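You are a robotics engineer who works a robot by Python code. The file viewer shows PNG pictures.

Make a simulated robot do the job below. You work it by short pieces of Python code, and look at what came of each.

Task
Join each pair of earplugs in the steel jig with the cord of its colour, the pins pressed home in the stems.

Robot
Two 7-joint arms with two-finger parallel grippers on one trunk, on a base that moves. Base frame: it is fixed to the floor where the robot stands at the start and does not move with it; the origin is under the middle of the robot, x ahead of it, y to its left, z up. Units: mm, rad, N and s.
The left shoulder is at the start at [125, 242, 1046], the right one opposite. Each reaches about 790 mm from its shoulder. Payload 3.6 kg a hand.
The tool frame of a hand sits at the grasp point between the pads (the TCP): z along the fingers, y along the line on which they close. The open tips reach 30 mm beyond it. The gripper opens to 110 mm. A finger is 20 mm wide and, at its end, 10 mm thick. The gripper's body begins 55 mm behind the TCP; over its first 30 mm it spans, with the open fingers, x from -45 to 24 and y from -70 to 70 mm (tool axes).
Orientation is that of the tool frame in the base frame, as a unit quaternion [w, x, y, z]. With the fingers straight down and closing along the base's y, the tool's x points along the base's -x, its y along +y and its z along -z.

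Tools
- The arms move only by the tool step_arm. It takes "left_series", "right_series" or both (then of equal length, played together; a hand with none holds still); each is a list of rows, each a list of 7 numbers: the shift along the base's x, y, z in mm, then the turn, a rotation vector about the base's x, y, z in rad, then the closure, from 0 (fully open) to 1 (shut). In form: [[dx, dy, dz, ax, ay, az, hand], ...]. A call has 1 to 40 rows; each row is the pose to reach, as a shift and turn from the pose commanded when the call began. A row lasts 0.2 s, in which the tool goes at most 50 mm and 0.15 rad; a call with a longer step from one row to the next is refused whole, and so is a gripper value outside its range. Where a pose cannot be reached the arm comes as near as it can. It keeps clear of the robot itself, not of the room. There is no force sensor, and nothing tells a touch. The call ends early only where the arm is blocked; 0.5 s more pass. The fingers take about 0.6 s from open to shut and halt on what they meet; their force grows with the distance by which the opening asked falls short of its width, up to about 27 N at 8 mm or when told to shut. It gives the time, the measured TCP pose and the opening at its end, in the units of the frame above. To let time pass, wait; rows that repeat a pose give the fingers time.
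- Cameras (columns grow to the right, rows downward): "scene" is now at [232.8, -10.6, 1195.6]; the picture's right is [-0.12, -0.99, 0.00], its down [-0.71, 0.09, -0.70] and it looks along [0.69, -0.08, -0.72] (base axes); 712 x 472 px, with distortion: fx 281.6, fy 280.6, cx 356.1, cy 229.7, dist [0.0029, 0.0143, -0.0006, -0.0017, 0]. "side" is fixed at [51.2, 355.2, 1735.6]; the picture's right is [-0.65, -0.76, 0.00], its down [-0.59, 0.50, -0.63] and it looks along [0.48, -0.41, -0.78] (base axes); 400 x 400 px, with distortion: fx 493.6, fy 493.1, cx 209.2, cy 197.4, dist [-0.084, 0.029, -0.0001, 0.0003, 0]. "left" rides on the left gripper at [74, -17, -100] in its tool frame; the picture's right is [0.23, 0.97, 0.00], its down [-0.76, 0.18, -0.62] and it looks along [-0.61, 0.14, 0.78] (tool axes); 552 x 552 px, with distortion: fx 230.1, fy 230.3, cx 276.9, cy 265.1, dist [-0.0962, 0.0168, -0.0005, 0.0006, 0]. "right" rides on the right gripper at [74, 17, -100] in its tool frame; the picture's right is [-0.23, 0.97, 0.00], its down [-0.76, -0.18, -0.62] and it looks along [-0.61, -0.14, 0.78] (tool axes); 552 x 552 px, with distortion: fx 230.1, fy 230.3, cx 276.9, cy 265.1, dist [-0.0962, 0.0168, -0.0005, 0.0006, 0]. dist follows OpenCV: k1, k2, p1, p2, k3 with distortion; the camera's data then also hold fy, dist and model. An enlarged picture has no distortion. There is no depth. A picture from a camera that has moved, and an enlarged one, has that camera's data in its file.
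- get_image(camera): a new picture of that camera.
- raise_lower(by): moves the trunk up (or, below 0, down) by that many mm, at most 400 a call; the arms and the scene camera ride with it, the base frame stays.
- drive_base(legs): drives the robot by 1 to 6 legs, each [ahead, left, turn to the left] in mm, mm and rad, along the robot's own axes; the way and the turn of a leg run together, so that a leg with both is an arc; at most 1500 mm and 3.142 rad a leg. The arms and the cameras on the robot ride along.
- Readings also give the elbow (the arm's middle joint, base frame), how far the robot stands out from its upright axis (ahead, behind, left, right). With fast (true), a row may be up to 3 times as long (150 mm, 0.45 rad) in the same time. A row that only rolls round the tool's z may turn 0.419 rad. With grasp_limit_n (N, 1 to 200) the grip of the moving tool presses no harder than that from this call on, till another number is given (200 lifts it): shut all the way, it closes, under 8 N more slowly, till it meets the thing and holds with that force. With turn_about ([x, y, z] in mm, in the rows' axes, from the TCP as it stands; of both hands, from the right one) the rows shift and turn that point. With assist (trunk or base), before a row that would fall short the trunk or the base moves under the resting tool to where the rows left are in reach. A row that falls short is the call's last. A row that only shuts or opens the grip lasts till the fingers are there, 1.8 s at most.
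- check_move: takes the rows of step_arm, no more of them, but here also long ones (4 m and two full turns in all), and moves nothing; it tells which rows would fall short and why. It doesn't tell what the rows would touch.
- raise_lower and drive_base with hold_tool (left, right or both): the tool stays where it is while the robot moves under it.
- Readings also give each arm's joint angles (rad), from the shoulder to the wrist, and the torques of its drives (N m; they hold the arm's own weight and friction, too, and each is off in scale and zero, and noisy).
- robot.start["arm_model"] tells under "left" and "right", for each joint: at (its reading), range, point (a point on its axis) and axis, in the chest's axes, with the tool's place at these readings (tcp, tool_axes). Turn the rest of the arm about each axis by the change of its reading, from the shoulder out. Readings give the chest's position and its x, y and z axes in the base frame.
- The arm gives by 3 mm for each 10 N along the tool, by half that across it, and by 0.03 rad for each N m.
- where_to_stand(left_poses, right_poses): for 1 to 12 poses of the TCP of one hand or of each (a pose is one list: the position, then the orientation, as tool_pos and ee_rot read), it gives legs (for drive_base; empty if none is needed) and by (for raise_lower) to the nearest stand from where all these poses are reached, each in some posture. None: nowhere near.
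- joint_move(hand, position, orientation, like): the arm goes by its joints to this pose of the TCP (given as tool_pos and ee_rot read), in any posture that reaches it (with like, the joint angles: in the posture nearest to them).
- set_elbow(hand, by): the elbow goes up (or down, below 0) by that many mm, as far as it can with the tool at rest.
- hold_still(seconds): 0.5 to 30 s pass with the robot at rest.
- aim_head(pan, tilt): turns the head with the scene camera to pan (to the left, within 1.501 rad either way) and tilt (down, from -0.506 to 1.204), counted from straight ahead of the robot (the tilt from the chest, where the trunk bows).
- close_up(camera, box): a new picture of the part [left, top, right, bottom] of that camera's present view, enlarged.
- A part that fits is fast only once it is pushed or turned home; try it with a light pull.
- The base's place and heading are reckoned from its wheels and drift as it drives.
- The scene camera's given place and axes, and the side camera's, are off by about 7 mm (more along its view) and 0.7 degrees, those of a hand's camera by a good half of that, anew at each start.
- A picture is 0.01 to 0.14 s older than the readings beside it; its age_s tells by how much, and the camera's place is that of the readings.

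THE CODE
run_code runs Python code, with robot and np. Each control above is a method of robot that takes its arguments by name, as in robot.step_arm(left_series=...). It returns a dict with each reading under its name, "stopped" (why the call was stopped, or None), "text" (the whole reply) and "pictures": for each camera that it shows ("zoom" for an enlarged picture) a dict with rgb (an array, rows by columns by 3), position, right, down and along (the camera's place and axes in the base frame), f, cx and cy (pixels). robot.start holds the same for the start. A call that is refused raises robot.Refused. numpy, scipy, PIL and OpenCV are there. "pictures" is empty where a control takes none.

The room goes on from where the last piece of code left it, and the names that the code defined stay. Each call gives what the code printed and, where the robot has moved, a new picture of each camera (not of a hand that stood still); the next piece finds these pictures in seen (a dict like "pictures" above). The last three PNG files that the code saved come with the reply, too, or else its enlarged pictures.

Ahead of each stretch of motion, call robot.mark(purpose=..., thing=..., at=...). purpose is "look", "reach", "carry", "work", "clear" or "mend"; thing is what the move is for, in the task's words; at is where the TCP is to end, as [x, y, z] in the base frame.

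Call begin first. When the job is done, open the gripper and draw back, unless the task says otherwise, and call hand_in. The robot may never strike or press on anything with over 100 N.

Request:
begin()

```text
The code runs in /workdir/runs/start0.
time: 0.0
left_tool_pos: [512.7, 132.5, 1072.5]
left_ee_rot: [0.0, -0.002, 1.0, 0.001]
left_width: 110.0
left_joint angles: [2.48, 0.522, -1.71, 1.616, 2.84, -2.128, 1.831]
left_joint torques: [13.97, -0.96, 6.25, -3.53, -0.04, 0.13, -0.02]
left_elbow: [360.3, 374.2, 1206.6]
right_tool_pos: [341.0, -231.1, 1083.9]
right_ee_rot: [-0.001, 0.0, 1.0, -0.001]
right_width: 110.2
right_joint angles: [2.388, 0.986, -1.227, 2.238, -1.829, 2.536, -2.7]
right_joint torques: [7.65, -2.26, 3.79, -3.86, 0.06, 0.01, -0.01]
right_elbow: [289.7, -485.6, 1151.4]
trunk travel left (down, up): [-165.0, 599.0]
robot x, y, heading: [1.5, -1.1, -0.004]
stands out: [568.0, 270.0, 440.0, 555.0]
chest position: [105.8, -0.7, 1051.2]
chest axes: [[0.9556, 0.0, -0.2948], [0.0, 1.0, 0.0001], [0.2948, -0.0001, 0.9556]]
head pan, tilt: [-0.122, 0.799]
at 0 s; pictures: scene, right, left, side
```

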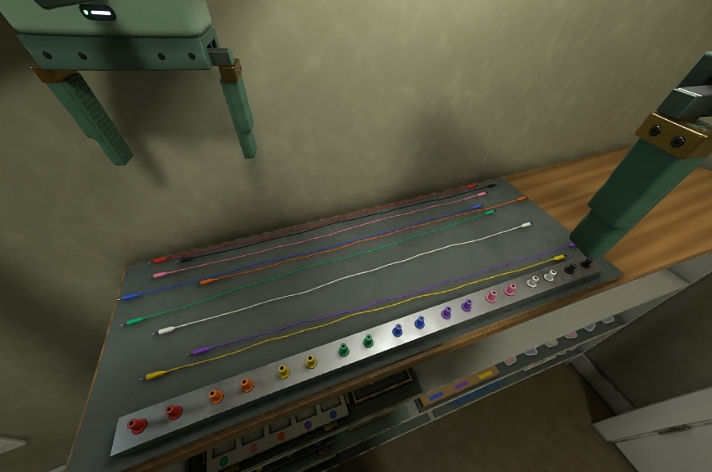

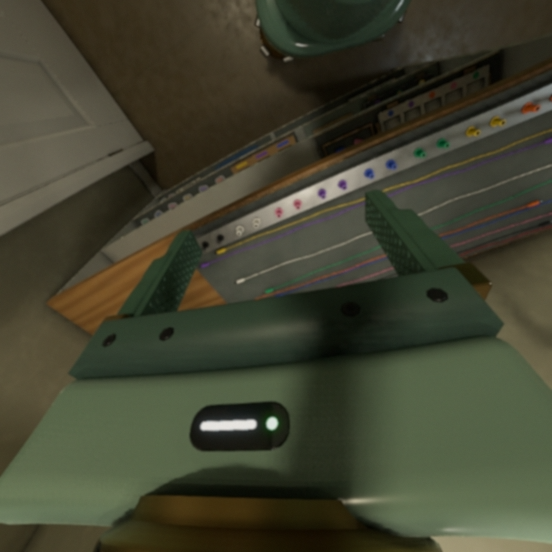

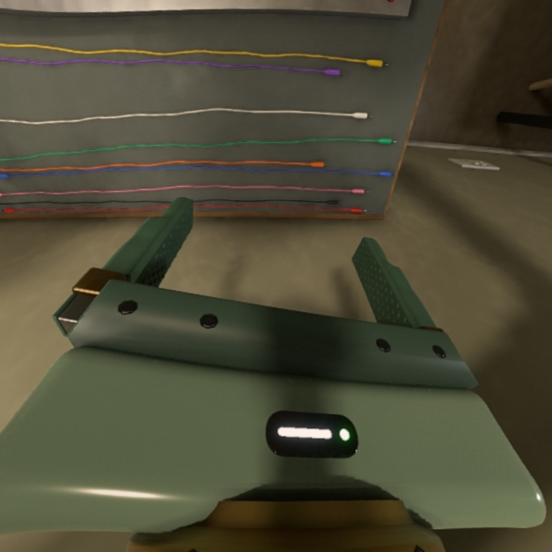

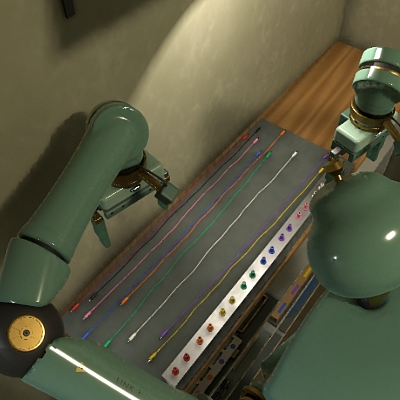

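```python
import numpy as np, cv2, json
from PIL import Image
print(robot.start.keys())
for k,v in robot.start['pictures'].items():
    print(k,{kk:(vv if kk!='rgb' else vv.shape) for kk,vv in v.items()})
print(robot.start['arm_model'])
r=robot.close_up(camera='scene',box=[100,330,300,470])
Image.fromarray(r['pictures']['zoom']['rgb']).save('a.png')
print({kk:(vv if kk!='rgb' else vv.shape) for kk,vv in r['pictures']['zoom'].items()})
r=robot.close_up(camera='scene',box=[100,240,260,400])
Image.fromarray(r['pictures']['zoom']['rgb']).save('b.png')
r=robot.close_up(camera='scene',box=[450,160,630,320])
Image.fromarray(r['pictures']['zoom']['rgb']).save('c.png')
print(r['text'])
```

```text
dict_keys(['stopped', 'text', 'time', 'left_tool_pos', 'left_ee_rot', 'left_width', 'left_joint angles', 'left_joint torques', 'left_elbow', 'right_tool_pos', 'right_ee_rot', 'right_width', 'right_joint angles', 'right_joint torques', 'right_elbow', 'trunk travel left (down, up)', 'robot x, y, heading', 'stands out', 'chest position', 'chest axes', 'head pan, tilt', 'pictures', 'arm_model'])
scene {'position': array([ 232.8,  -10.6, 1195.6]), 'right': array([-0.1218, -0.9926,  0.    ]), 'down': array([-0.712 ,  0.0873, -0.6967]), 'along': array([ 0.6915, -0.0849, -0.7174]), 'f': 281.6, 'cx': 356.1, 'cy': 229.7, 'fy': 280.6, 'dist': array([ 0.0029,  0.0143, -0.0006, -0.0017,  0.    ]), 'model': 'radial', 'age_s': 0.057, 'rgb': (472, 712, 3)}
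right {'position': array([ 269.1, -213. , 1184.8]), 'right': array([2.277e-01, 9.738e-01, 4.000e-04]), 'down': array([ 0.7618, -0.1785,  0.6228]), 'along': array([ 0.6065, -0.1415, -0.7824]), 'f': 230.1, 'cx': 276.9, 'cy': 265.1, 'fy': 230.3, 'dist': array([-0.0962,  0.0168, -0.0005,  0.0006,  0.    ]), 'model': 'radial', 'age_s': 0.039, 'rgb': (552, 552, 3)}
left {'position': array([ 440.6,  115.2, 1171.8]), 'right': array([-2.282e-01,  9.736e-01,  2.000e-04]), 'down': array([0.7623, 0.1786, 0.622 ]), 'along': array([ 0.6056,  0.1421, -0.783 ]), 'f': 230.1, 'cx': 276.9, 'cy': 265.1, 'fy': 230.3, 'dist': array([-0.0962,  0.0168, -0.0005,  0.0006,  0.    ]), 'model': 'radial', 'age_s': 0.05, 'rgb': (552, 552, 3)}
side {'position': array([  51.2,  355.2, 1735.6]), 'right': array([-0.6494, -0.7604,  0.    ]), 'down': array([-0.5909,  0.5046, -0.6294]), 'along': array([ 0.4786, -0.4087, -0.7771]), 'f': 493.6, 'cx': 209.2, 'cy': 197.4, 'fy': 493.1, 'dist': array([-0.084 ,  0.029 , -0.0001,  0.0003,  0.    ]), 'model': 'radial', 'age_s': 0.051, 'rgb': (400, 400, 3)}
{'left': {'at': [2.48081, 0.52133, -1.71077, 1.61687, 2.83913, -2.12686, 1.8312], 'range': [[-1.15192, 2.96706], [-0.40143, 2.56563], [-2.56563, 2.56563], [0.03491, 2.51327], [-2.86234, 2.86234], [-2.86234, 2.86234], [-3.00197, 3.00197]], 'point': [[19.3, 173.7, 0.1], [19.3, 241.8, 0.1], [69.0, 288.4, 64.2], [197.2, 372.1, 222.7], [249.0, 304.3, 268.1], [325.0, 131.9, 321.4], [341.2, 131.9, 268.8]], 'axis': [[0.0, -1.0, 0.0001], [-0.7899, 0.0001, 0.6133], [-0.5318, -0.4981, -0.6849], [0.7395, 0.121, -0.6622], [-0.3878, 0.8806, -0.2722], [-0.9472, 0.2223, 0.2312], [-0.2948, 0.0001, 0.9556]], 'slides': [False, False, False, False, False, False, False], 'tcp': [381.0, 131.9, 139.8], 'tool_axes': [[-0.9556, -0.0009, -0.2948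], [-0.0009, 1.0, -0.0004], [0.2948, -0.0001, -0.9556]]}, 'right': {'at': [2.38848, 0.98629, -1.22679, 2.23804, -1.82928, 2.53666, -2.69985], 'range': [[-1.15192, 2.96706], [-0.40143, 2.56563], [-2.56563, 2.56563], [0.03491, 2.51327], [-2.86234, 2.86234], [-2.86234, 2.86234], [-3.00197, 3.00197]], 'point': [[19.3, -173.6, 0.1], [19.3, -241.6, 0.1], [54.5, -319.7, 37.8], [145.4, -486.7, 149.2], [158.8, -411.3, 208.2], [157.8, -230.3, 283.0], [174.0, -230.3, 230.4]], 'axis': [[0.0, -1.0, 0.0001], [0.73, -0.0001, -0.6835], [0.3771, -0.834, 0.4028], [-0.8795, -0.186, 0.4381], [-0.0052, 0.9242, 0.382], [-0.2063, 0.7827, -0.5872], [0.2949, -0.0001, -0.9555]], 'slides': [False, False, False, False, False, False, False], 'tcp': [213.8, -230.3, 101.4], 'tool_axes': [[-0.9555, -0.0001, -0.2949], [0.0, 1.0, -0.0001], [0.2949, -0.0001, -0.9555]]}}
{'position': array([ 232.8,  -10.6, 1195.6]), 'right': array([-0.1218, -0.9926,  0.    ]), 'down': array([-0.712 ,  0.0873, -0.6967]), 'along': array([ 0.6915, -0.0849, -0.7174]), 'f': 955.7, 'cx': 876.0, 'cy': -336.3, 'age_s': 0.057, 'rgb': (475, 712, 3)}
2.96 times; it has an f, cx and cy of its own
at 0 s; pictures: a.png, b.png, c.png
```

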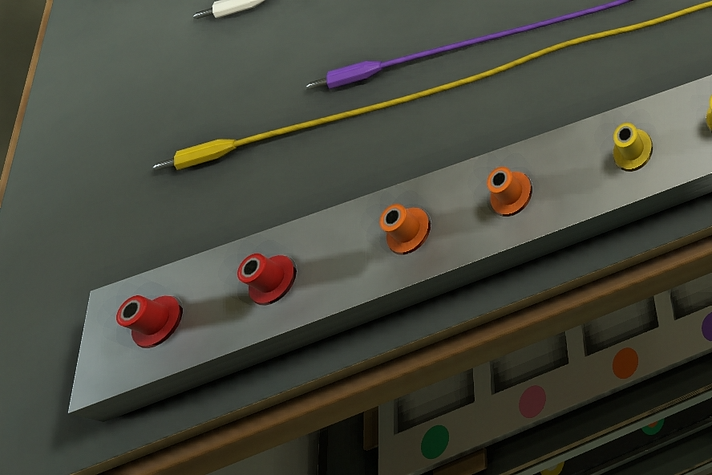

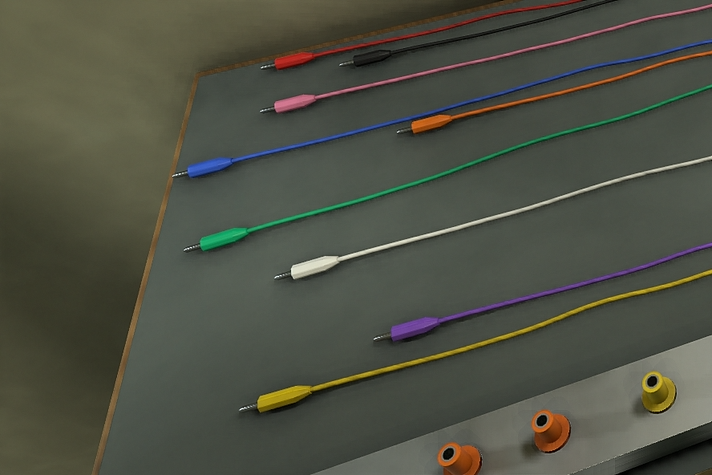

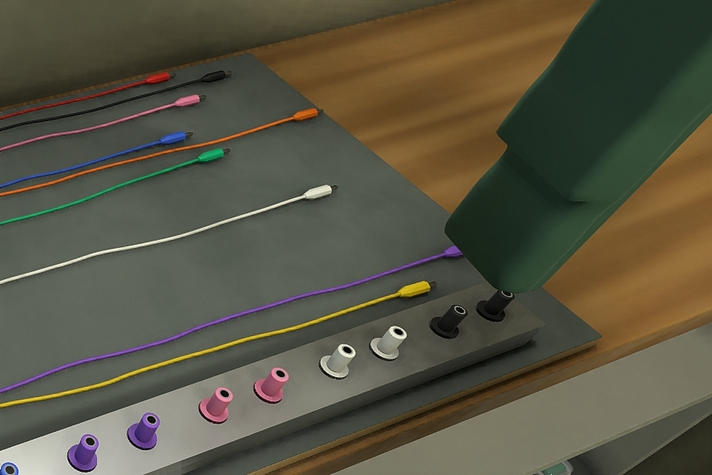

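```python
def cu(cam,box,name=None):
    r=robot.close_up(camera=cam,box=[float(b) for b in box])
    p=r['pictures']['zoom']
    if name: Image.fromarray(p['rgb']).save(name)
    return p
p=cu('scene',[125,355,185,395],'a.png'); print(p['f'],p['rgb'].shape)
p=cu('scene',[120,395,200,445],'b.png'); print(p['f'],p['rgb'].shape)
p=cu('left',[310,30,410,130],'c.png'); print(p['f'],p['rgb'].shape)
```

```text
3322.7 (475, 712, 3)
2581.5 (475, 712, 3)
1012.4 (552, 552, 3)
at 0 s; pictures: a.png, b.png, c.png
```

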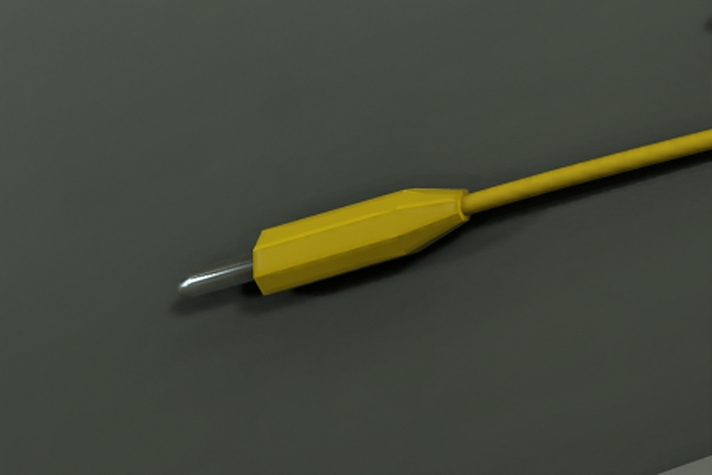

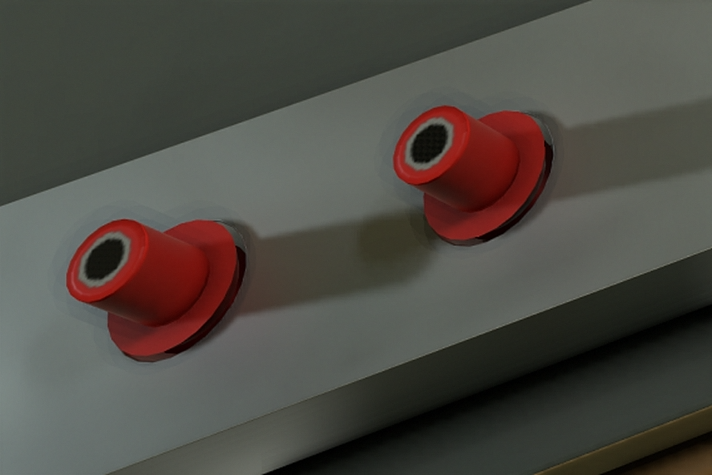

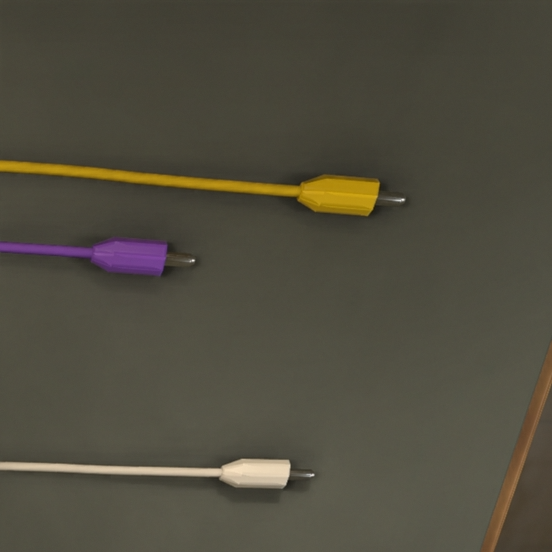

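```python
def ray(p,u,v):
    u=np.atleast_1d(np.array(u,float)); v=np.atleast_1d(np.array(v,float))
    if p.get('dist') is not None and np.any(p['dist']):
        K=np.array([[p['f'],0,p['cx']],[0,p.get('fy',p['f']),p['cy']],[0,0,1]])
        n=cv2.undistortPointsIter(np.stack([u,v],1).reshape(-1,1,2),K,np.array(p['dist'],float),None,None,(cv2.TERM_CRITERIA_COUNT,100,0)).reshape(-1,2)
    else:
        n=np.stack([(u-p['cx'])/p['f'],(v-p['cy'])/p.get('fy',p['f'])],1)
    d=n[:,:1]*p['right']+n[:,1:]*p['down']+p['along']
    d/=np.linalg.norm(d,axis=1,keepdims=True)
    return d[0] if len(d)==1 else d
def proj(p,X):
    X=np.atleast_2d(np.array(X,float))-p['position']
    c=np.stack([X@p['right'],X@p['down'],X@p['along']],1)
    x=c[:,0]/c[:,2]; y=c[:,1]/c[:,2]
    if p.get('dist') is not None and np.any(p['dist']):
        k1,k2,p1,p2,k3=p['dist']; r2=x*x+y*y
        s=1+k1*r2+k2*r2*r2+k3*r2**3
        x,y=x*s+2*p1*x*y+p2*(r2+2*x*x), y*s+p1*(r2+2*y*y)+2*p2*x*y
    o=np.stack([x*p['f']+p['cx'],y*p.get('fy',p['f'])+p['cy']],1)
    return o[0] if len(o)==1 else o
def tri(obs):
    A=np.zeros((3,3));b=np.zeros(3)
    for p,u,v in obs:
        d=ray(p,u,v);M=np.eye(3)-np.outer(d,d);A+=M;b+=M@p['position']
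    X=np.linalg.solve(A,b)
    res=[np.linalg.norm(np.cross(X-p['position'],ray(p,u,v))) for p,u,v in obs]
    return X,np.round(res,1)
def onz(p,u,v,z):
    d=ray(p,u,v); return p['position']+d*(z-p['position'][2])/d[2]
S=robot.start['pictures']
np.set_printoptions(precision=2,suppress=True,linewidth=160)
print('yellow L',tri([(S['scene'],153,375),(S['left'],375,63),(S['side'],153,357)]))
print('white L',tri([(S['scene'],166,330),(S['left'],360,115),(S['side'],133,337)]))
print('green L',tri([(S['scene'],134,321),(S['left'],385,141),(S['side'],109,342)]))
print('red L',tri([(S['scene'],159,260),(S['left'],356,210),(S['side'],75,307)]))
print('white R',tri([(S['scene'],526,225),(S['right'],241,281),(S['side'],294,155)]))
print('green R',tri([(S['scene'],490,212),(S['right'],269,291),(S['side'],269,154)]))
print('orange L',tri([(S['scene'],206,282),(S['right'],534,205),(S['left'],317,164),(S['side'],125,300)]))
print('red plug1',tri([(S['scene'],132,424),(S['side'],175,370)]))
print('green plug1',tri([(S['scene'],343,346),(S['right'],443,144),(S['side'],245,285)]))
for k in S: Image.fromarray(S[k]['rgb']).resize((S[k]['rgb'].shape[1]*2,S[k]['rgb'].shape[0]*2),Image.LANCZOS).save(k+'.png')
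```

```text
yellow L (array([379.71, 215.86, 831.52]), array([6.3, 5.3, 5. ]))
white L (array([436.28, 221.09, 831.33]), array([6.2, 4.6, 4.9]))
green L (array([454.33, 263.89, 837.52]), array([8.4, 6.2, 5.8]))
red L (array([562.68, 273.04, 831.25]), array([6.3, 2.6, 5. ]))
white R (array([ 560.99, -360.63,  838.89]), array([7.5, 4.1, 8.2]))
green R (array([ 602.13, -312.35,  839.84]), array([7.8, 4.7, 9.9]))
orange L (array([506.77, 187.34, 839.28]), array([9.5, 4. , 3.9, 4.3]))
red plug1 (array([322.39, 200.32, 860.85]), array([4.3, 4.3]))
green plug1 (array([368.  , -11.07, 864.66]), array([2.8, 0.5, 2.4]))
at 0 s; pictures: right.png, left.png, side.png
```

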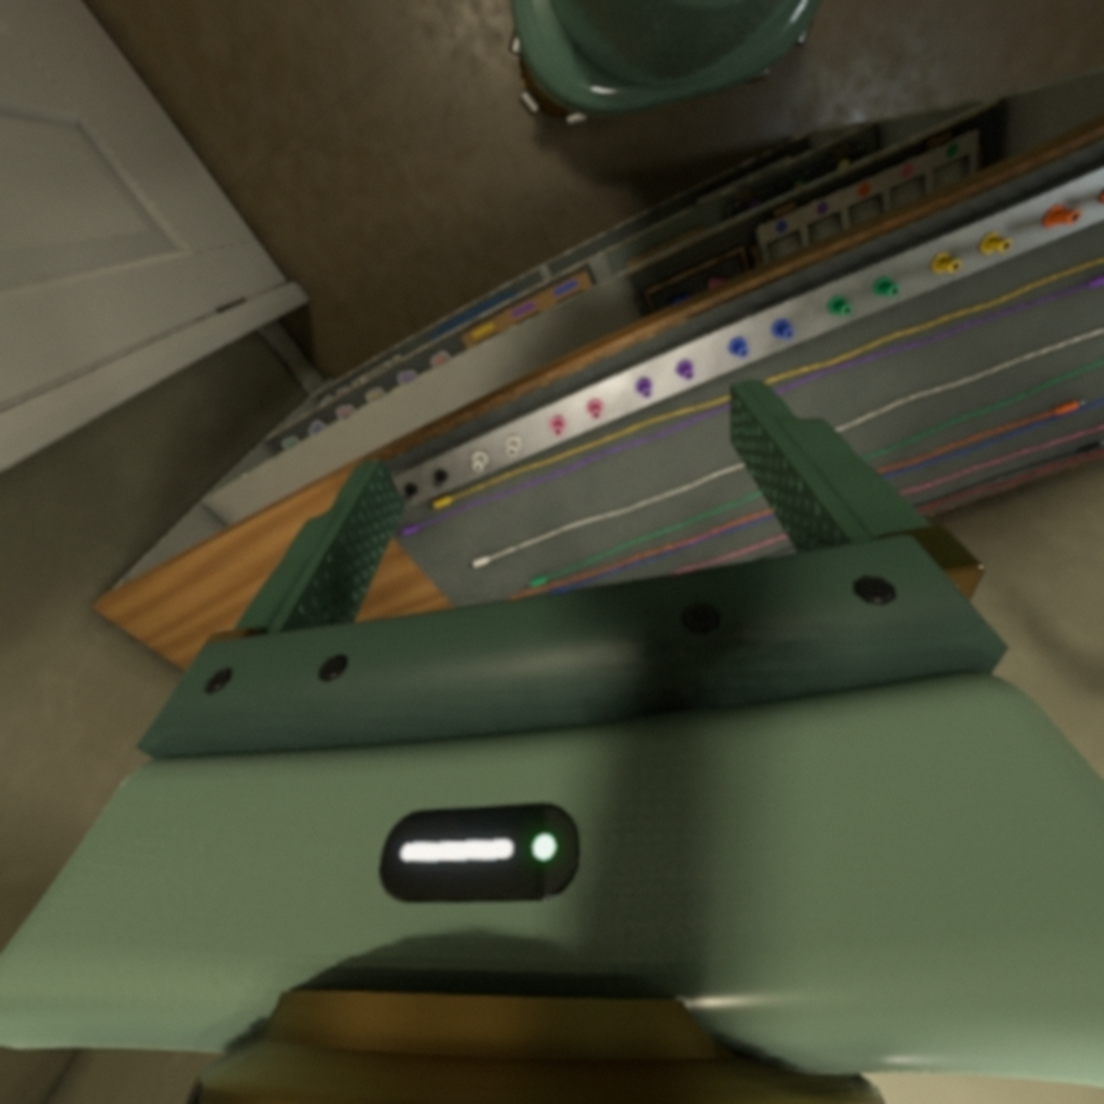

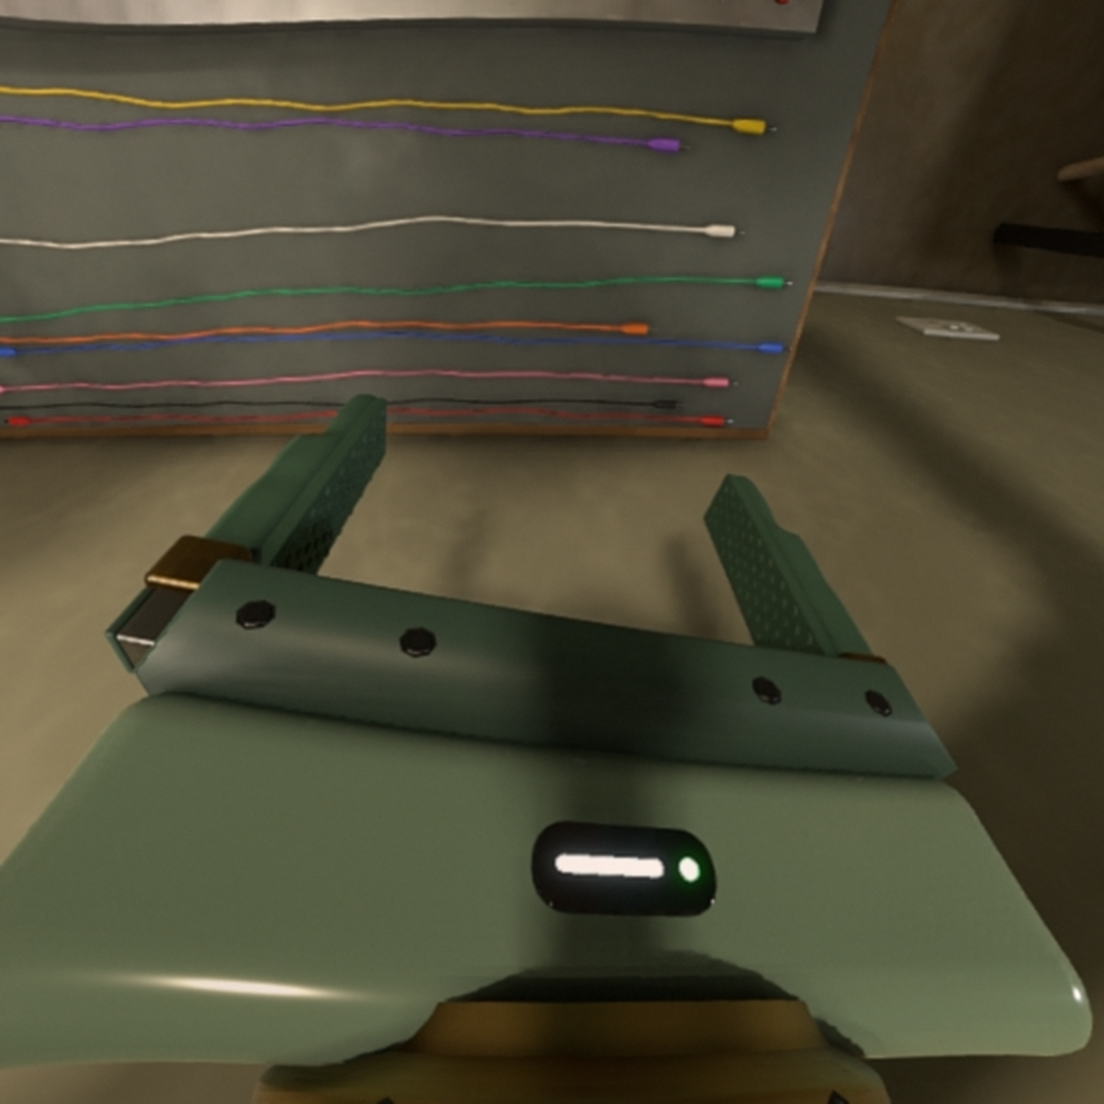

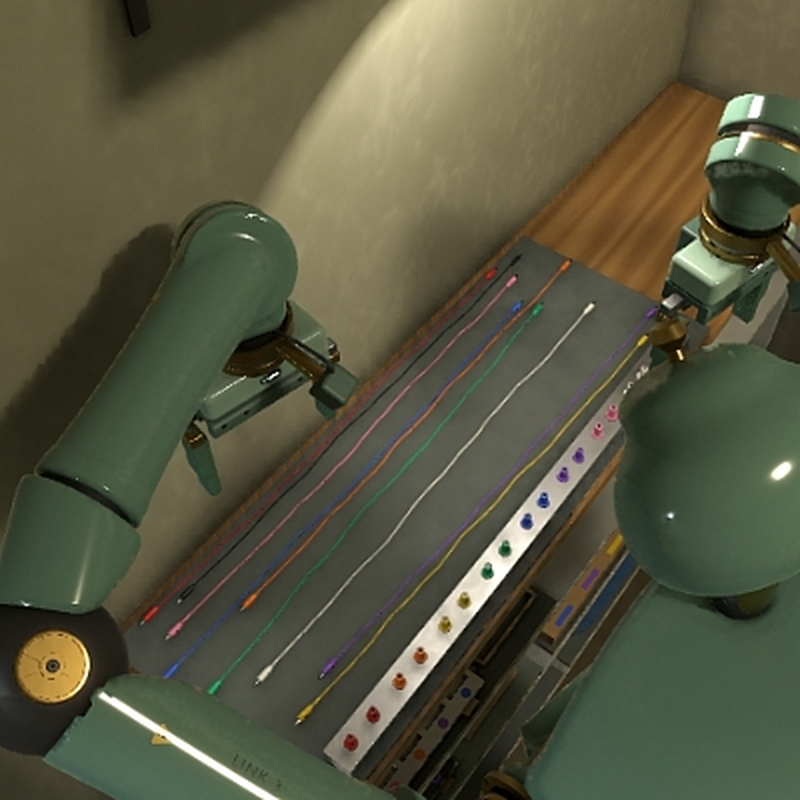

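```python
p=cu('scene',[60,90,160,180],'a.png'); print(p['f'],p['rgb'].shape)
p=cu('left',[130,185,230,285],'b.png'); print(p['f'],p['rgb'].shape)
p=cu('left',[330,225,430,325],'c.png'); print(p['f'],p['rgb'].shape)
```

```text
1488.5 (475, 712, 3)
1179.1 (552, 552, 3)
1182.3 (552, 552, 3)
at 0 s; pictures: a.png, b.png, c.png
```

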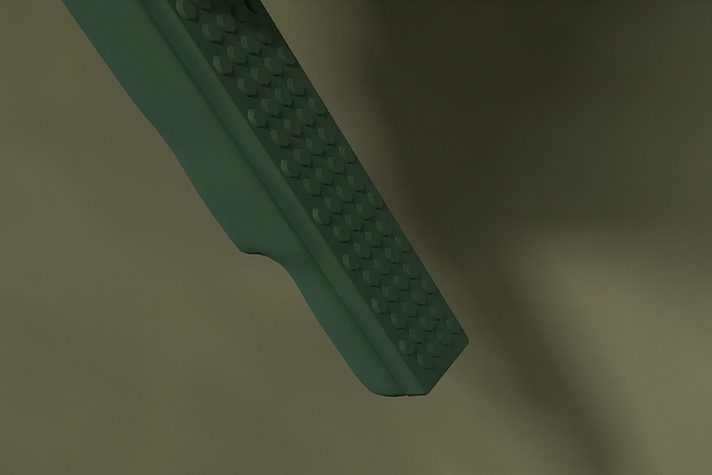

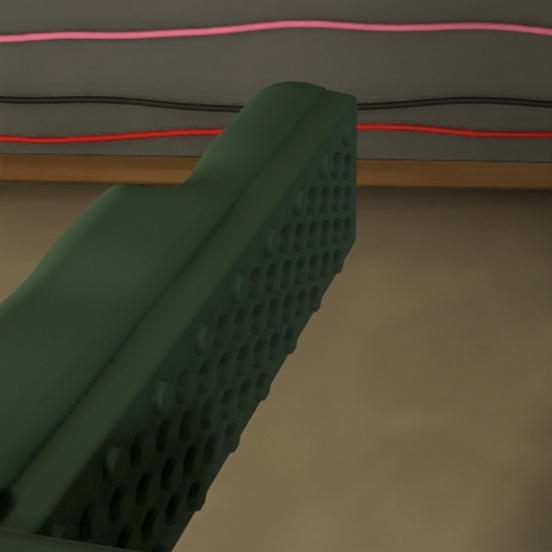

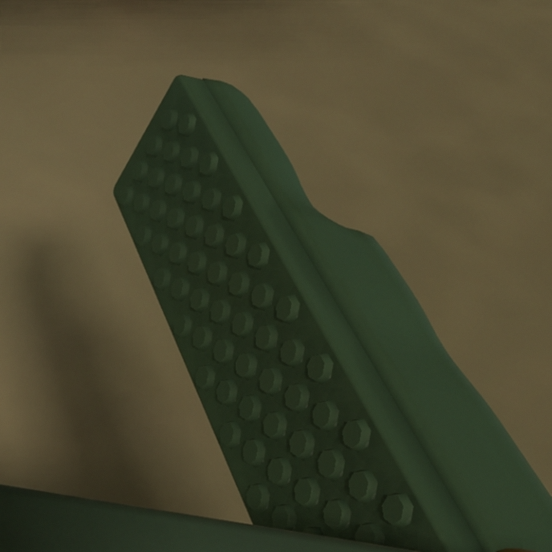

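```python
p=cu('side',[70,90,200,260],'a.png'); print(p['f'],p['rgb'].shape)
p=cu('side',[220,10,400,190],'b.png'); print(p['f'],p['rgb'].shape)
p=cu('left',[330,100,552,260],'c.png'); print(p['f'],p['rgb'].shape)
```

```text
1149.5 (400, 400, 3)
1070.0 (400, 400, 3)
481.4 (552, 552, 3)
at 0 s; pictures: a.png, b.png, c.png
```

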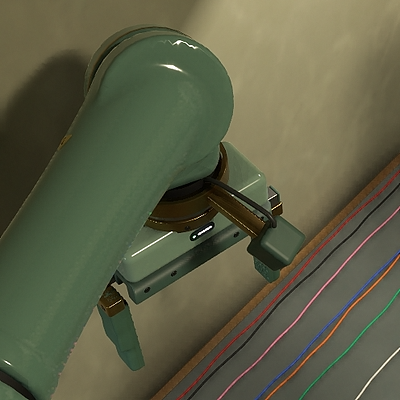

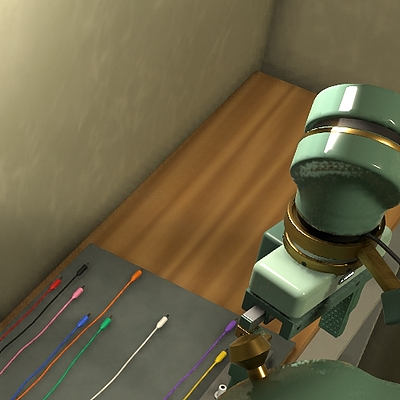

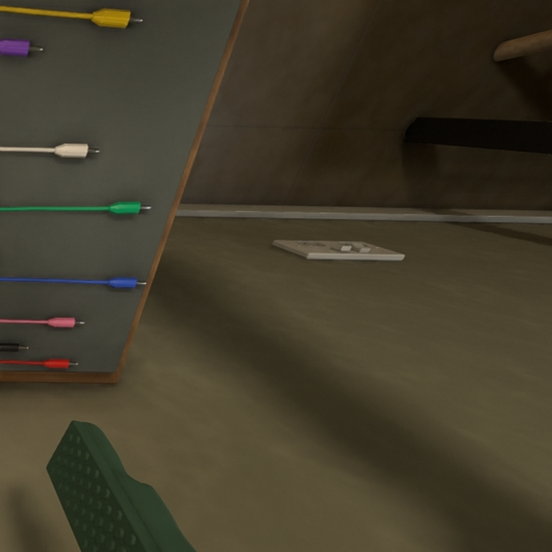

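```python
def cu_at(cam,uv,half,name=None):
    W,H={'scene':(712,472),'side':(400,400),'left':(552,552),'right':(552,552)}[cam]
    hx=half*W/H if cam=='scene' else half; hy=half
    u=min(max(uv[0],hx),W-hx); v=min(max(uv[1],hy),H-hy)
    return cu(cam,[u-hx,v-hy,u+hx,v+hy],name)
def crop(p,uv,h,scale=1):
    M=np.array([[scale,0,-(uv[0]-h)*scale],[0,scale,-(uv[1]-h)*scale]],float)
    return cv2.warpAffine(p['rgb'],M,(int(2*h*scale),int(2*h*scale)),flags=cv2.INTER_CUBIC)
def montage(ims,cols,name):
    h=max(i.shape[0] for i in ims);w=max(i.shape[1] for i in ims)
    rows=(len(ims)+cols-1)//cols
    M=np.zeros((rows*h,cols*w,3),np.uint8)
    for k,i in enumerate(ims): M[k//cols*h:k//cols*h+i.shape[0],k%cols*w:k%cols*w+i.shape[1]]=i
    Image.fromarray(M).save(name)
COL=['red','orange','yellow','green','blue','purple','pink','white','black']
sc_uv=[(132,424),(170,410),(212,395),(244,383),(282,369),(310,359),(343,347),(368,338),(398,327),(420,319),(447,310),(468,303),(493,294),(512,287),(536,279),(553,273),(573,267),(588,262)]
H0=[onz(S['scene'],u,v,863) for u,v in sc_uv]
print(np.array(H0)); print(np.linalg.norm(np.diff(H0,axis=0),axis=1))
Z={}
for cam,half in (('scene',25),('right',30),('side',25)):
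    ims=[]
    for i,X in enumerate(H0):
        uv=proj(S[cam],X)
        p=cu_at(cam,uv,half); Z[cam,i]=p
        q=proj(p,X); s=p['f']/((X-p['position'])@p['along'])
        ims.append(cv2.resize(crop(p,q,int(20*s)),(200,200),interpolation=cv2.INTER_CUBIC))
    montage(ims,6,cam+'.png')
```

```text
[[ 317.45  197.9   863.  ]
 [ 324.32  166.2   863.  ]
 [ 332.39  128.11  863.  ]
 [ 339.7    97.1   863.  ]
 [ 348.85   57.74  863.  ]
 [ 355.73   26.93  863.  ]
 [ 364.58  -11.45  863.  ]
 [ 371.56  -42.09  863.  ]
 [ 380.65  -80.85  863.  ]
 [ 387.57 -110.7   863.  ]
 [ 395.38 -148.71  863.  ]
 [ 401.74 -179.57  863.  ]
 [ 410.62 -218.34  863.  ]
 [ 417.95 -249.23  863.  ]
 [ 426.33 -289.18  863.  ]
 [ 433.07 -318.87  863.  ]
 [ 439.56 -353.78  863.  ]
 [ 445.46 -381.29  863.  ]]
[32.44 38.93 31.86 40.41 31.57 39.38 31.43 39.81 30.64 38.81 31.51 39.78 31.75 40.81 30.45 35.51 28.14]
at 0 s; pictures: scene.png, right.png, side.png
```

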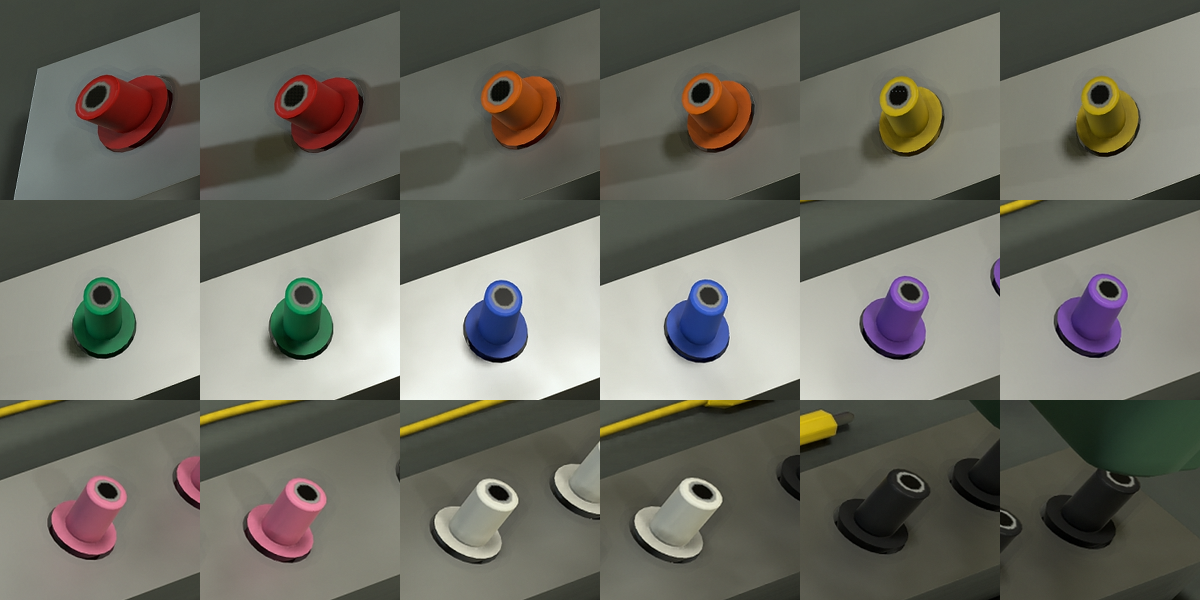

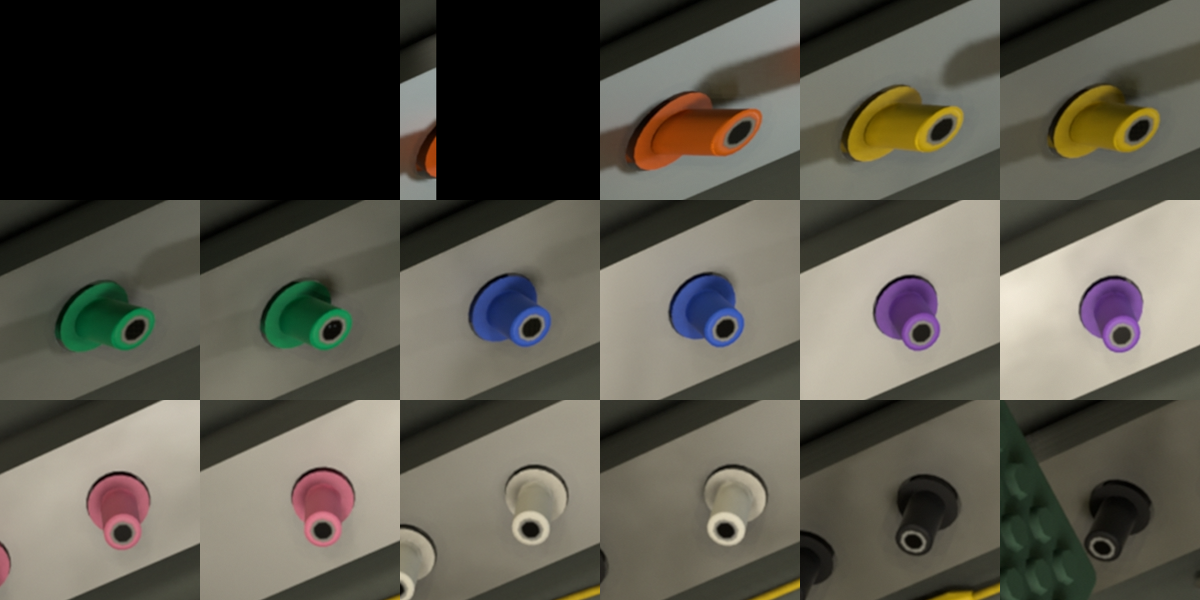

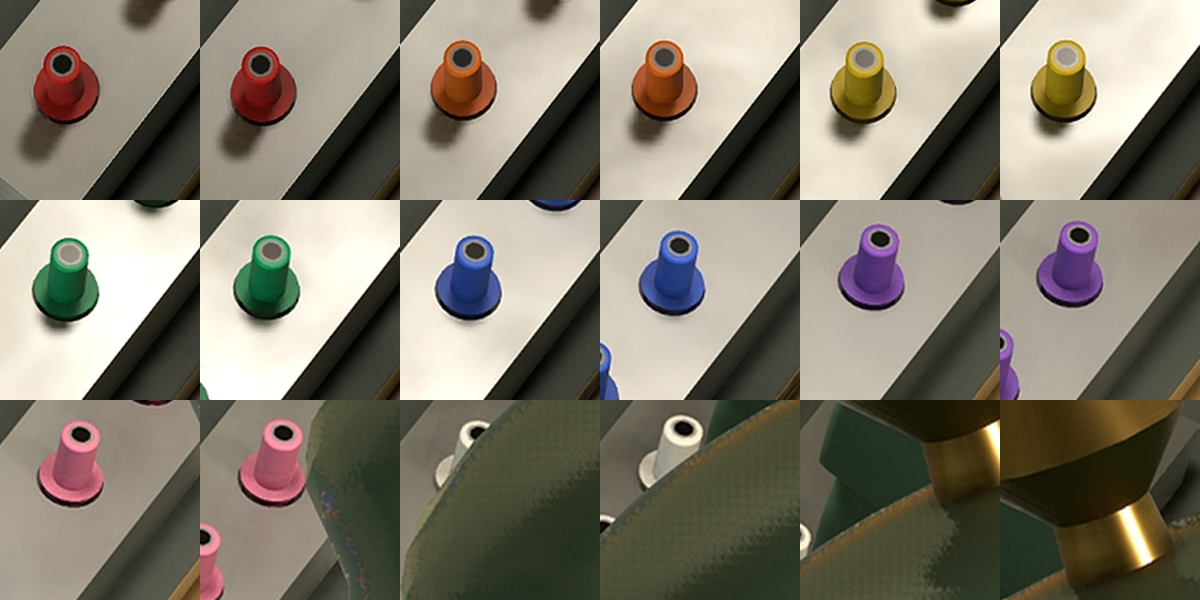

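```python
from scipy import ndimage as ndi, optimize as opt
from scipy.spatial.transform import Rotation as Rot
def rect(p,C,half,ppm=20,ex=(1,0,0),ey=(0,1,0),halfy=None):
    ex=np.array(ex,float);ey=np.array(ey,float)
    if halfy is None: halfy=half
    n=int(half*ppm); m=int(halfy*ppm)
    a,b=np.meshgrid(np.arange(-n,n+1)/ppm,np.arange(-m,m+1)/ppm)
    P=np.array(C)+a[...,None]*ex+b[...,None]*ey
    uv=proj(p,P.reshape(-1,3)).reshape(2*m+1,2*n+1,2).astype(np.float32)
    return cv2.remap(p['rgb'],uv[...,0],uv[...,1],cv2.INTER_CUBIC)
def find_hole(p,C,search=3,r0=2.0,ppm=20):
    half=search+4.5
    im=rect(p,C,half,ppm); g=np.log(im.astype(float).mean(2)+15)
    g=ndi.gaussian_filter(g,1.5)
    n=im.shape[0]//2
    k=int(3.0*ppm); yy,xx=np.mgrid[-k:k+1,-k:k+1]/ppm; rr=np.hypot(xx,yy)
    T=np.zeros_like(rr); A=(rr<r0-0.15)&(rr>r0-0.9); B=(rr>r0+0.1)&(rr<r0+0.55)
    T[A]=-1/A.sum(); T[B]=1/B.sum()
    sc=cv2.filter2D(g,-1,T)
    # penalise a disc that is not even inside
    D=(rr<r0-0.4).astype(float);D/=D.sum()
    var=np.sqrt(np.maximum(cv2.filter2D(g*g,-1,D)-cv2.filter2D(g,-1,D)**2,0))
    sc=sc-1.0*var
    s=int(search*ppm); sub=sc[n-s:n+s+1,n-s:n+s+1]
    j,i=np.unravel_index(sub.argmax(),sub.shape); c=np.array([i-s+n,j-s+n],float)
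    gl=ndi.gaussian_filter(im.astype(float).mean(2),1.0)
    an=np.linspace(0,2*np.pi,72,endpoint=False); rs=np.arange((r0-0.6)*ppm,(r0+0.5)*ppm,0.25)
    for it in range(2):
        pr=ndi.map_coordinates(gl,[c[1]+np.outer(np.sin(an),rs),c[0]+np.outer(np.cos(an),rs)],order=1)
        d=ndi.gaussian_filter1d(pr,4,axis=1,order=1); re=rs[d.argmax(1)]
        pts=c+np.stack([np.cos(an)*re,np.sin(an)*re],1)
        f=opt.least_squares(lambda q:np.hypot(*(pts-q[:2]).T)-q[2],[*c,r0*ppm],loss='soft_l1',f_scale=1.0)
        c=f.x[:2]
    X=np.array(C)+np.array([(c[0]-n)/ppm,(c[1]-n)/ppm,0])
    vis=im.copy(); cv2.circle(vis,(int(c[0]*16),int(c[1]*16)),int(f.x[2]*16),(0,255,255),1,cv2.LINE_AA,4)
    return dict(X=X,uv=proj(p,X),r=f.x[2]/ppm,score=sub.max(),rms=np.sqrt(np.mean(f.fun**2))/ppm,vis=vis)
HO={}
for cam,idx in (('scene',range(17)),('right',range(3,18)),('side',list(range(14))+[15])):
    ims=[]
    for i in idx:
        h=find_hole(Z[cam,i],H0[i],search=3 if cam=='scene' and i<16 else 16)
        h=find_hole(Z[cam,i],h['X'],search=1)
        HO[cam,i]=h; ims.append(h['vis'])
        print(cam,i,h['X'],round(h['r'],2),round(h['score'],2),round(h['rms'],3))
    montage(ims,6,cam+'.png')
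```

```text
scene 0 [318.2  198.99 863.  ] 1.89 1.07 0.029
scene 1 [325.27 167.62 863.  ] 1.89 1.14 0.031
scene 2 [334.09 128.45 863.  ] 1.87 1.3 0.034
scene 3 [341.08  97.17 863.  ] 1.87 1.39 0.033
scene 4 [349.83  58.15 863.  ] 1.87 1.23 0.033
scene 5 [356.84  26.98 863.  ] 1.87 1.28 0.029
scene 6 [365.56 -11.89 863.  ] 1.88 0.96 0.028
scene 7 [372.53 -42.96 863.  ] 1.89 0.73 0.026
scene 8 [381.24 -81.71 863.  ] 1.89 0.67 0.027
scene 9 [ 388.25 -112.74  863.  ] 1.88 0.87 0.031
scene 10 [ 396.9  -151.31  863.  ] 1.86 1.18 0.03
scene 11 [ 403.85 -182.23  863.  ] 1.85 1.32 0.032
scene 12 [ 412.53 -220.78  863.  ] 1.85 1.44 0.031
scene 13 [ 419.44 -251.46  863.  ] 1.84 1.46 0.034
scene 14 [ 428.   -289.83  863.  ] 1.83 1.6 0.039
scene 15 [ 434.95 -320.52  863.  ] 1.83 1.55 0.04
scene 16 [ 443.5  -358.75  863.  ] 1.84 1.16 0.032
right 3 [347.37 107.57 863.  ] 1.86 0.93 0.028
right 4 [356.14  67.87 863.  ] 1.84 1.0 0.03
right 5 [363.16  36.23 863.  ] 1.82 1.05 0.032
right 6 [371.83  -3.35 863.  ] 1.81 1.01 0.03
right 7 [378.81 -34.88 863.  ] 1.81 0.96 0.028
right 8 [387.44 -74.29 863.  ] 1.82 1.05 0.025
right 9 [ 394.33 -105.71  863.  ] 1.82 1.07 0.022
right 10 [ 403.02 -144.89  863.  ] 1.83 0.93 0.025
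right 11 [ 409.95 -176.15  863.  ] 1.84 0.78 0.026
right 12 [ 418.53 -215.21  863.  ] 1.83 0.85 0.032
right 13 [ 425.38 -246.36  863.  ] 1.81 0.98 0.032
right 14 [ 434.04 -285.18  863.  ] 1.78 1.11 0.048
right 15 [ 440.82 -316.24  863.  ] 1.78 1.09 0.048
right 16 [ 449.27 -354.96  863.  ] 1.76 0.74 0.046
right 17 [ 456.18 -385.81  863.  ] 1.74 0.7 0.051
side 0 [328.12 199.22 863.  ] 1.91 1.22 0.03
side 1 [335.17 167.67 863.  ] 1.91 1.1 0.033
side 2 [344.14 128.19 863.  ] 1.91 0.84 0.028
side 3 [351.31  96.65 863.  ] 1.92 0.59 0.026
side 4 [360.25  57.15 863.  ] 1.93 0.27 0.026
side 5 [346.99  16.74 863.  ] 1.97 0.24 0.311
side 6 [350.14   2.12 863.  ] 2.02 0.24 0.309
side 7 [383.43 -45.56 863.  ] 1.92 0.42 0.029
side 8 [392.29 -85.12 863.  ] 1.92 0.88 0.03
side 9 [ 399.53 -116.77  863.  ] 1.9 1.13 0.031
side 10 [ 408.36 -156.3   863.  ] 1.91 1.35 0.038
side 11 [ 415.53 -187.98  863.  ] 1.89 1.44 0.032
side 12 [ 424.52 -227.58  863.  ] 1.89 1.54 0.058
side 13 [ 431.7  -259.29  863.  ] 1.89 1.56 0.038
side 15 [ 447.81 -330.63  863.  ] 1.89 1.68 0.101
at 0 s; pictures: scene.png, right.png, side.png
```

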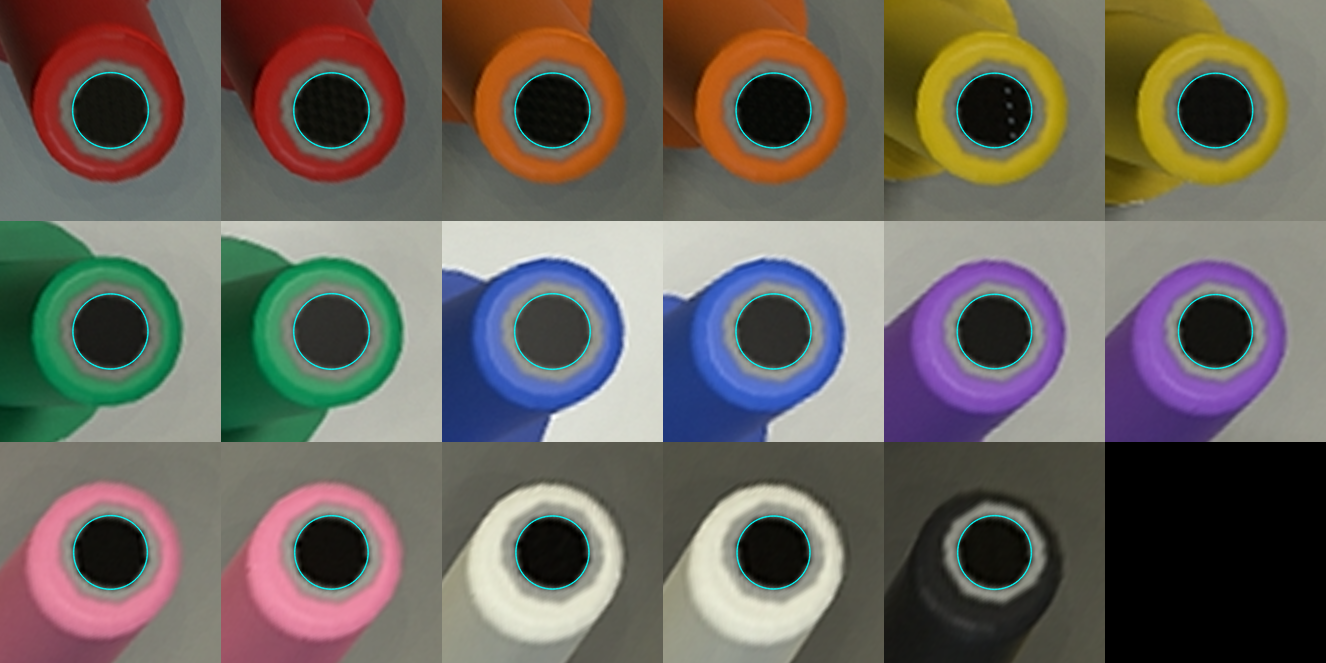

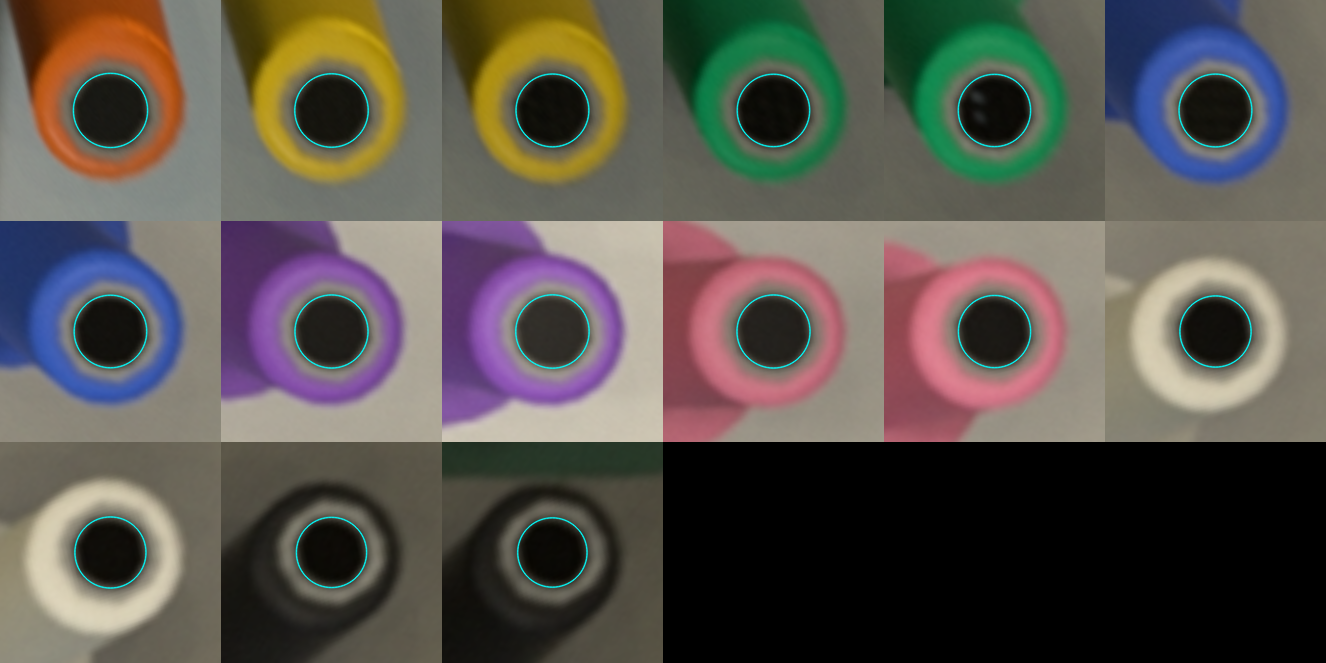

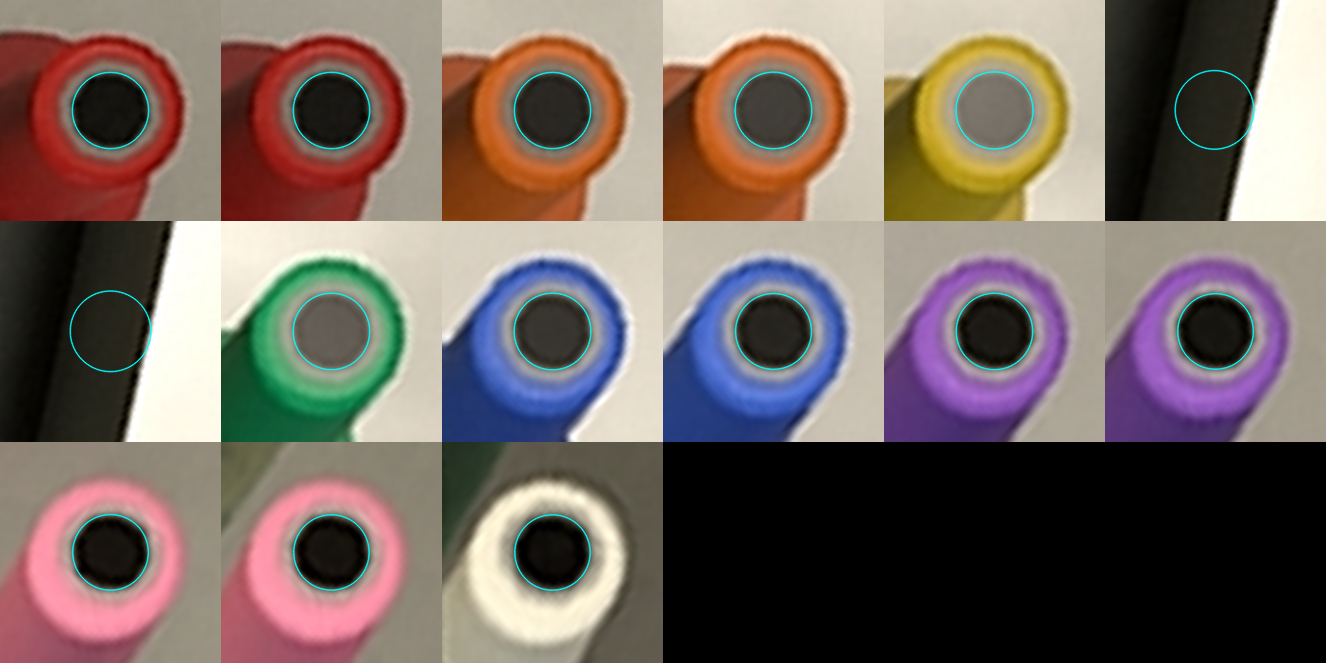

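```python
for k in [('side',5),('side',6),('side',15)]: HO.pop(k,None)
ang=np.arctan2(443.5-318.2,198.99+358.75); print(np.degrees(ang))
EA=np.array([-np.sin(ang),np.cos(ang),0]); EB=np.array([np.cos(ang),np.sin(ang),0]); UP=np.array([0,0,1.])
sl_uv={('yellow','L'):(154,375),('purple','L'):(199,351),('white','L'):(166,330),('green','L'):(134,321),('blue','L'):(129,297),('orange','L'):(206,282),('pink','L'):(160,275),('black','L'):(185,260),('red','L'):(159,260),
('yellow','R'):(559,258),('purple','R'):(573,245),('white','R'):(526,225),('green','R'):(490,212),('blue','R'):(478,206),('orange','R'):(521,198),('pink','R'):(481,194),('black','R'):(490,186),('red','R'):(471,186)}
SL0={k:onz(S['scene'],*uv,835) for k,uv in sl_uv.items()}
for k,v in SL0.items(): print(k,v,round(v@EA,1),round(v@EB,1))
print('holes',HO['scene',0]['X']@EA,HO['scene',0]['X']@EB,HO['scene',16]['X']@EA)
for cam,half in (('scene',25),('left',30),('right',30),('side',25)):
    ims=[]
    for k,X in SL0.items():
        uv=proj(S[cam],X)
        p=cu_at(cam,uv,half); Z[cam,k]=p
        ims.append(rect(p,X,30,5,-EA,-EB,halfy=20))
    montage(ims,5,cam+'.png')
Image.open('scene.png').save('a.png')
```

```text
12.661657544059484
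('yellow', 'L') [371.51 211.73 835.  ] 125.1 408.9
('purple', 'L') [393.38 167.46 835.  ] 77.2 420.5
('white', 'L') [427.28 217.33 835.  ] 118.4 464.5
('green', 'L') [446.07 263.54 835.  ] 159.4 493.0
('blue', 'L') [485.74 286.02 835.  ] 172.6 536.6
('orange', 'L') [498.4  184.33 835.  ] 70.6 526.7
('pink', 'L') [520.35 256.63 835.  ] 136.3 563.9
('black', 'L') [546.07 227.83 835.  ] 102.6 582.7
('red', 'L') [551.16 268.61 835.  ] 141.3 596.6
('yellow', 'R') [ 476.38 -372.3   835.  ] -467.7 383.2
('purple', 'R') [ 499.63 -412.77  835.  ] -512.2 397.0
('white', 'R') [ 554.51 -360.67  835.  ] -473.4 462.0
('green', 'R') [ 595.97 -311.92  835.  ] -435.0 513.1
('blue', 'R') [ 615.39 -296.61  835.  ] -424.3 535.4
('orange', 'R') [ 628.09 -392.14  835.  ] -520.3 526.9
('pink', 'R') [ 650.22 -318.33  835.  ] -453.1 564.6
('black', 'R') [ 673.5  -348.56  835.  ] -487.7 580.7
('red', 'R') [ 678.44 -308.97  835.  ] -450.2 594.2
holes 124.4004970759237 354.0789598244243 -447.2350290432246
at 0 s; pictures: right.png, side.png, a.png
```

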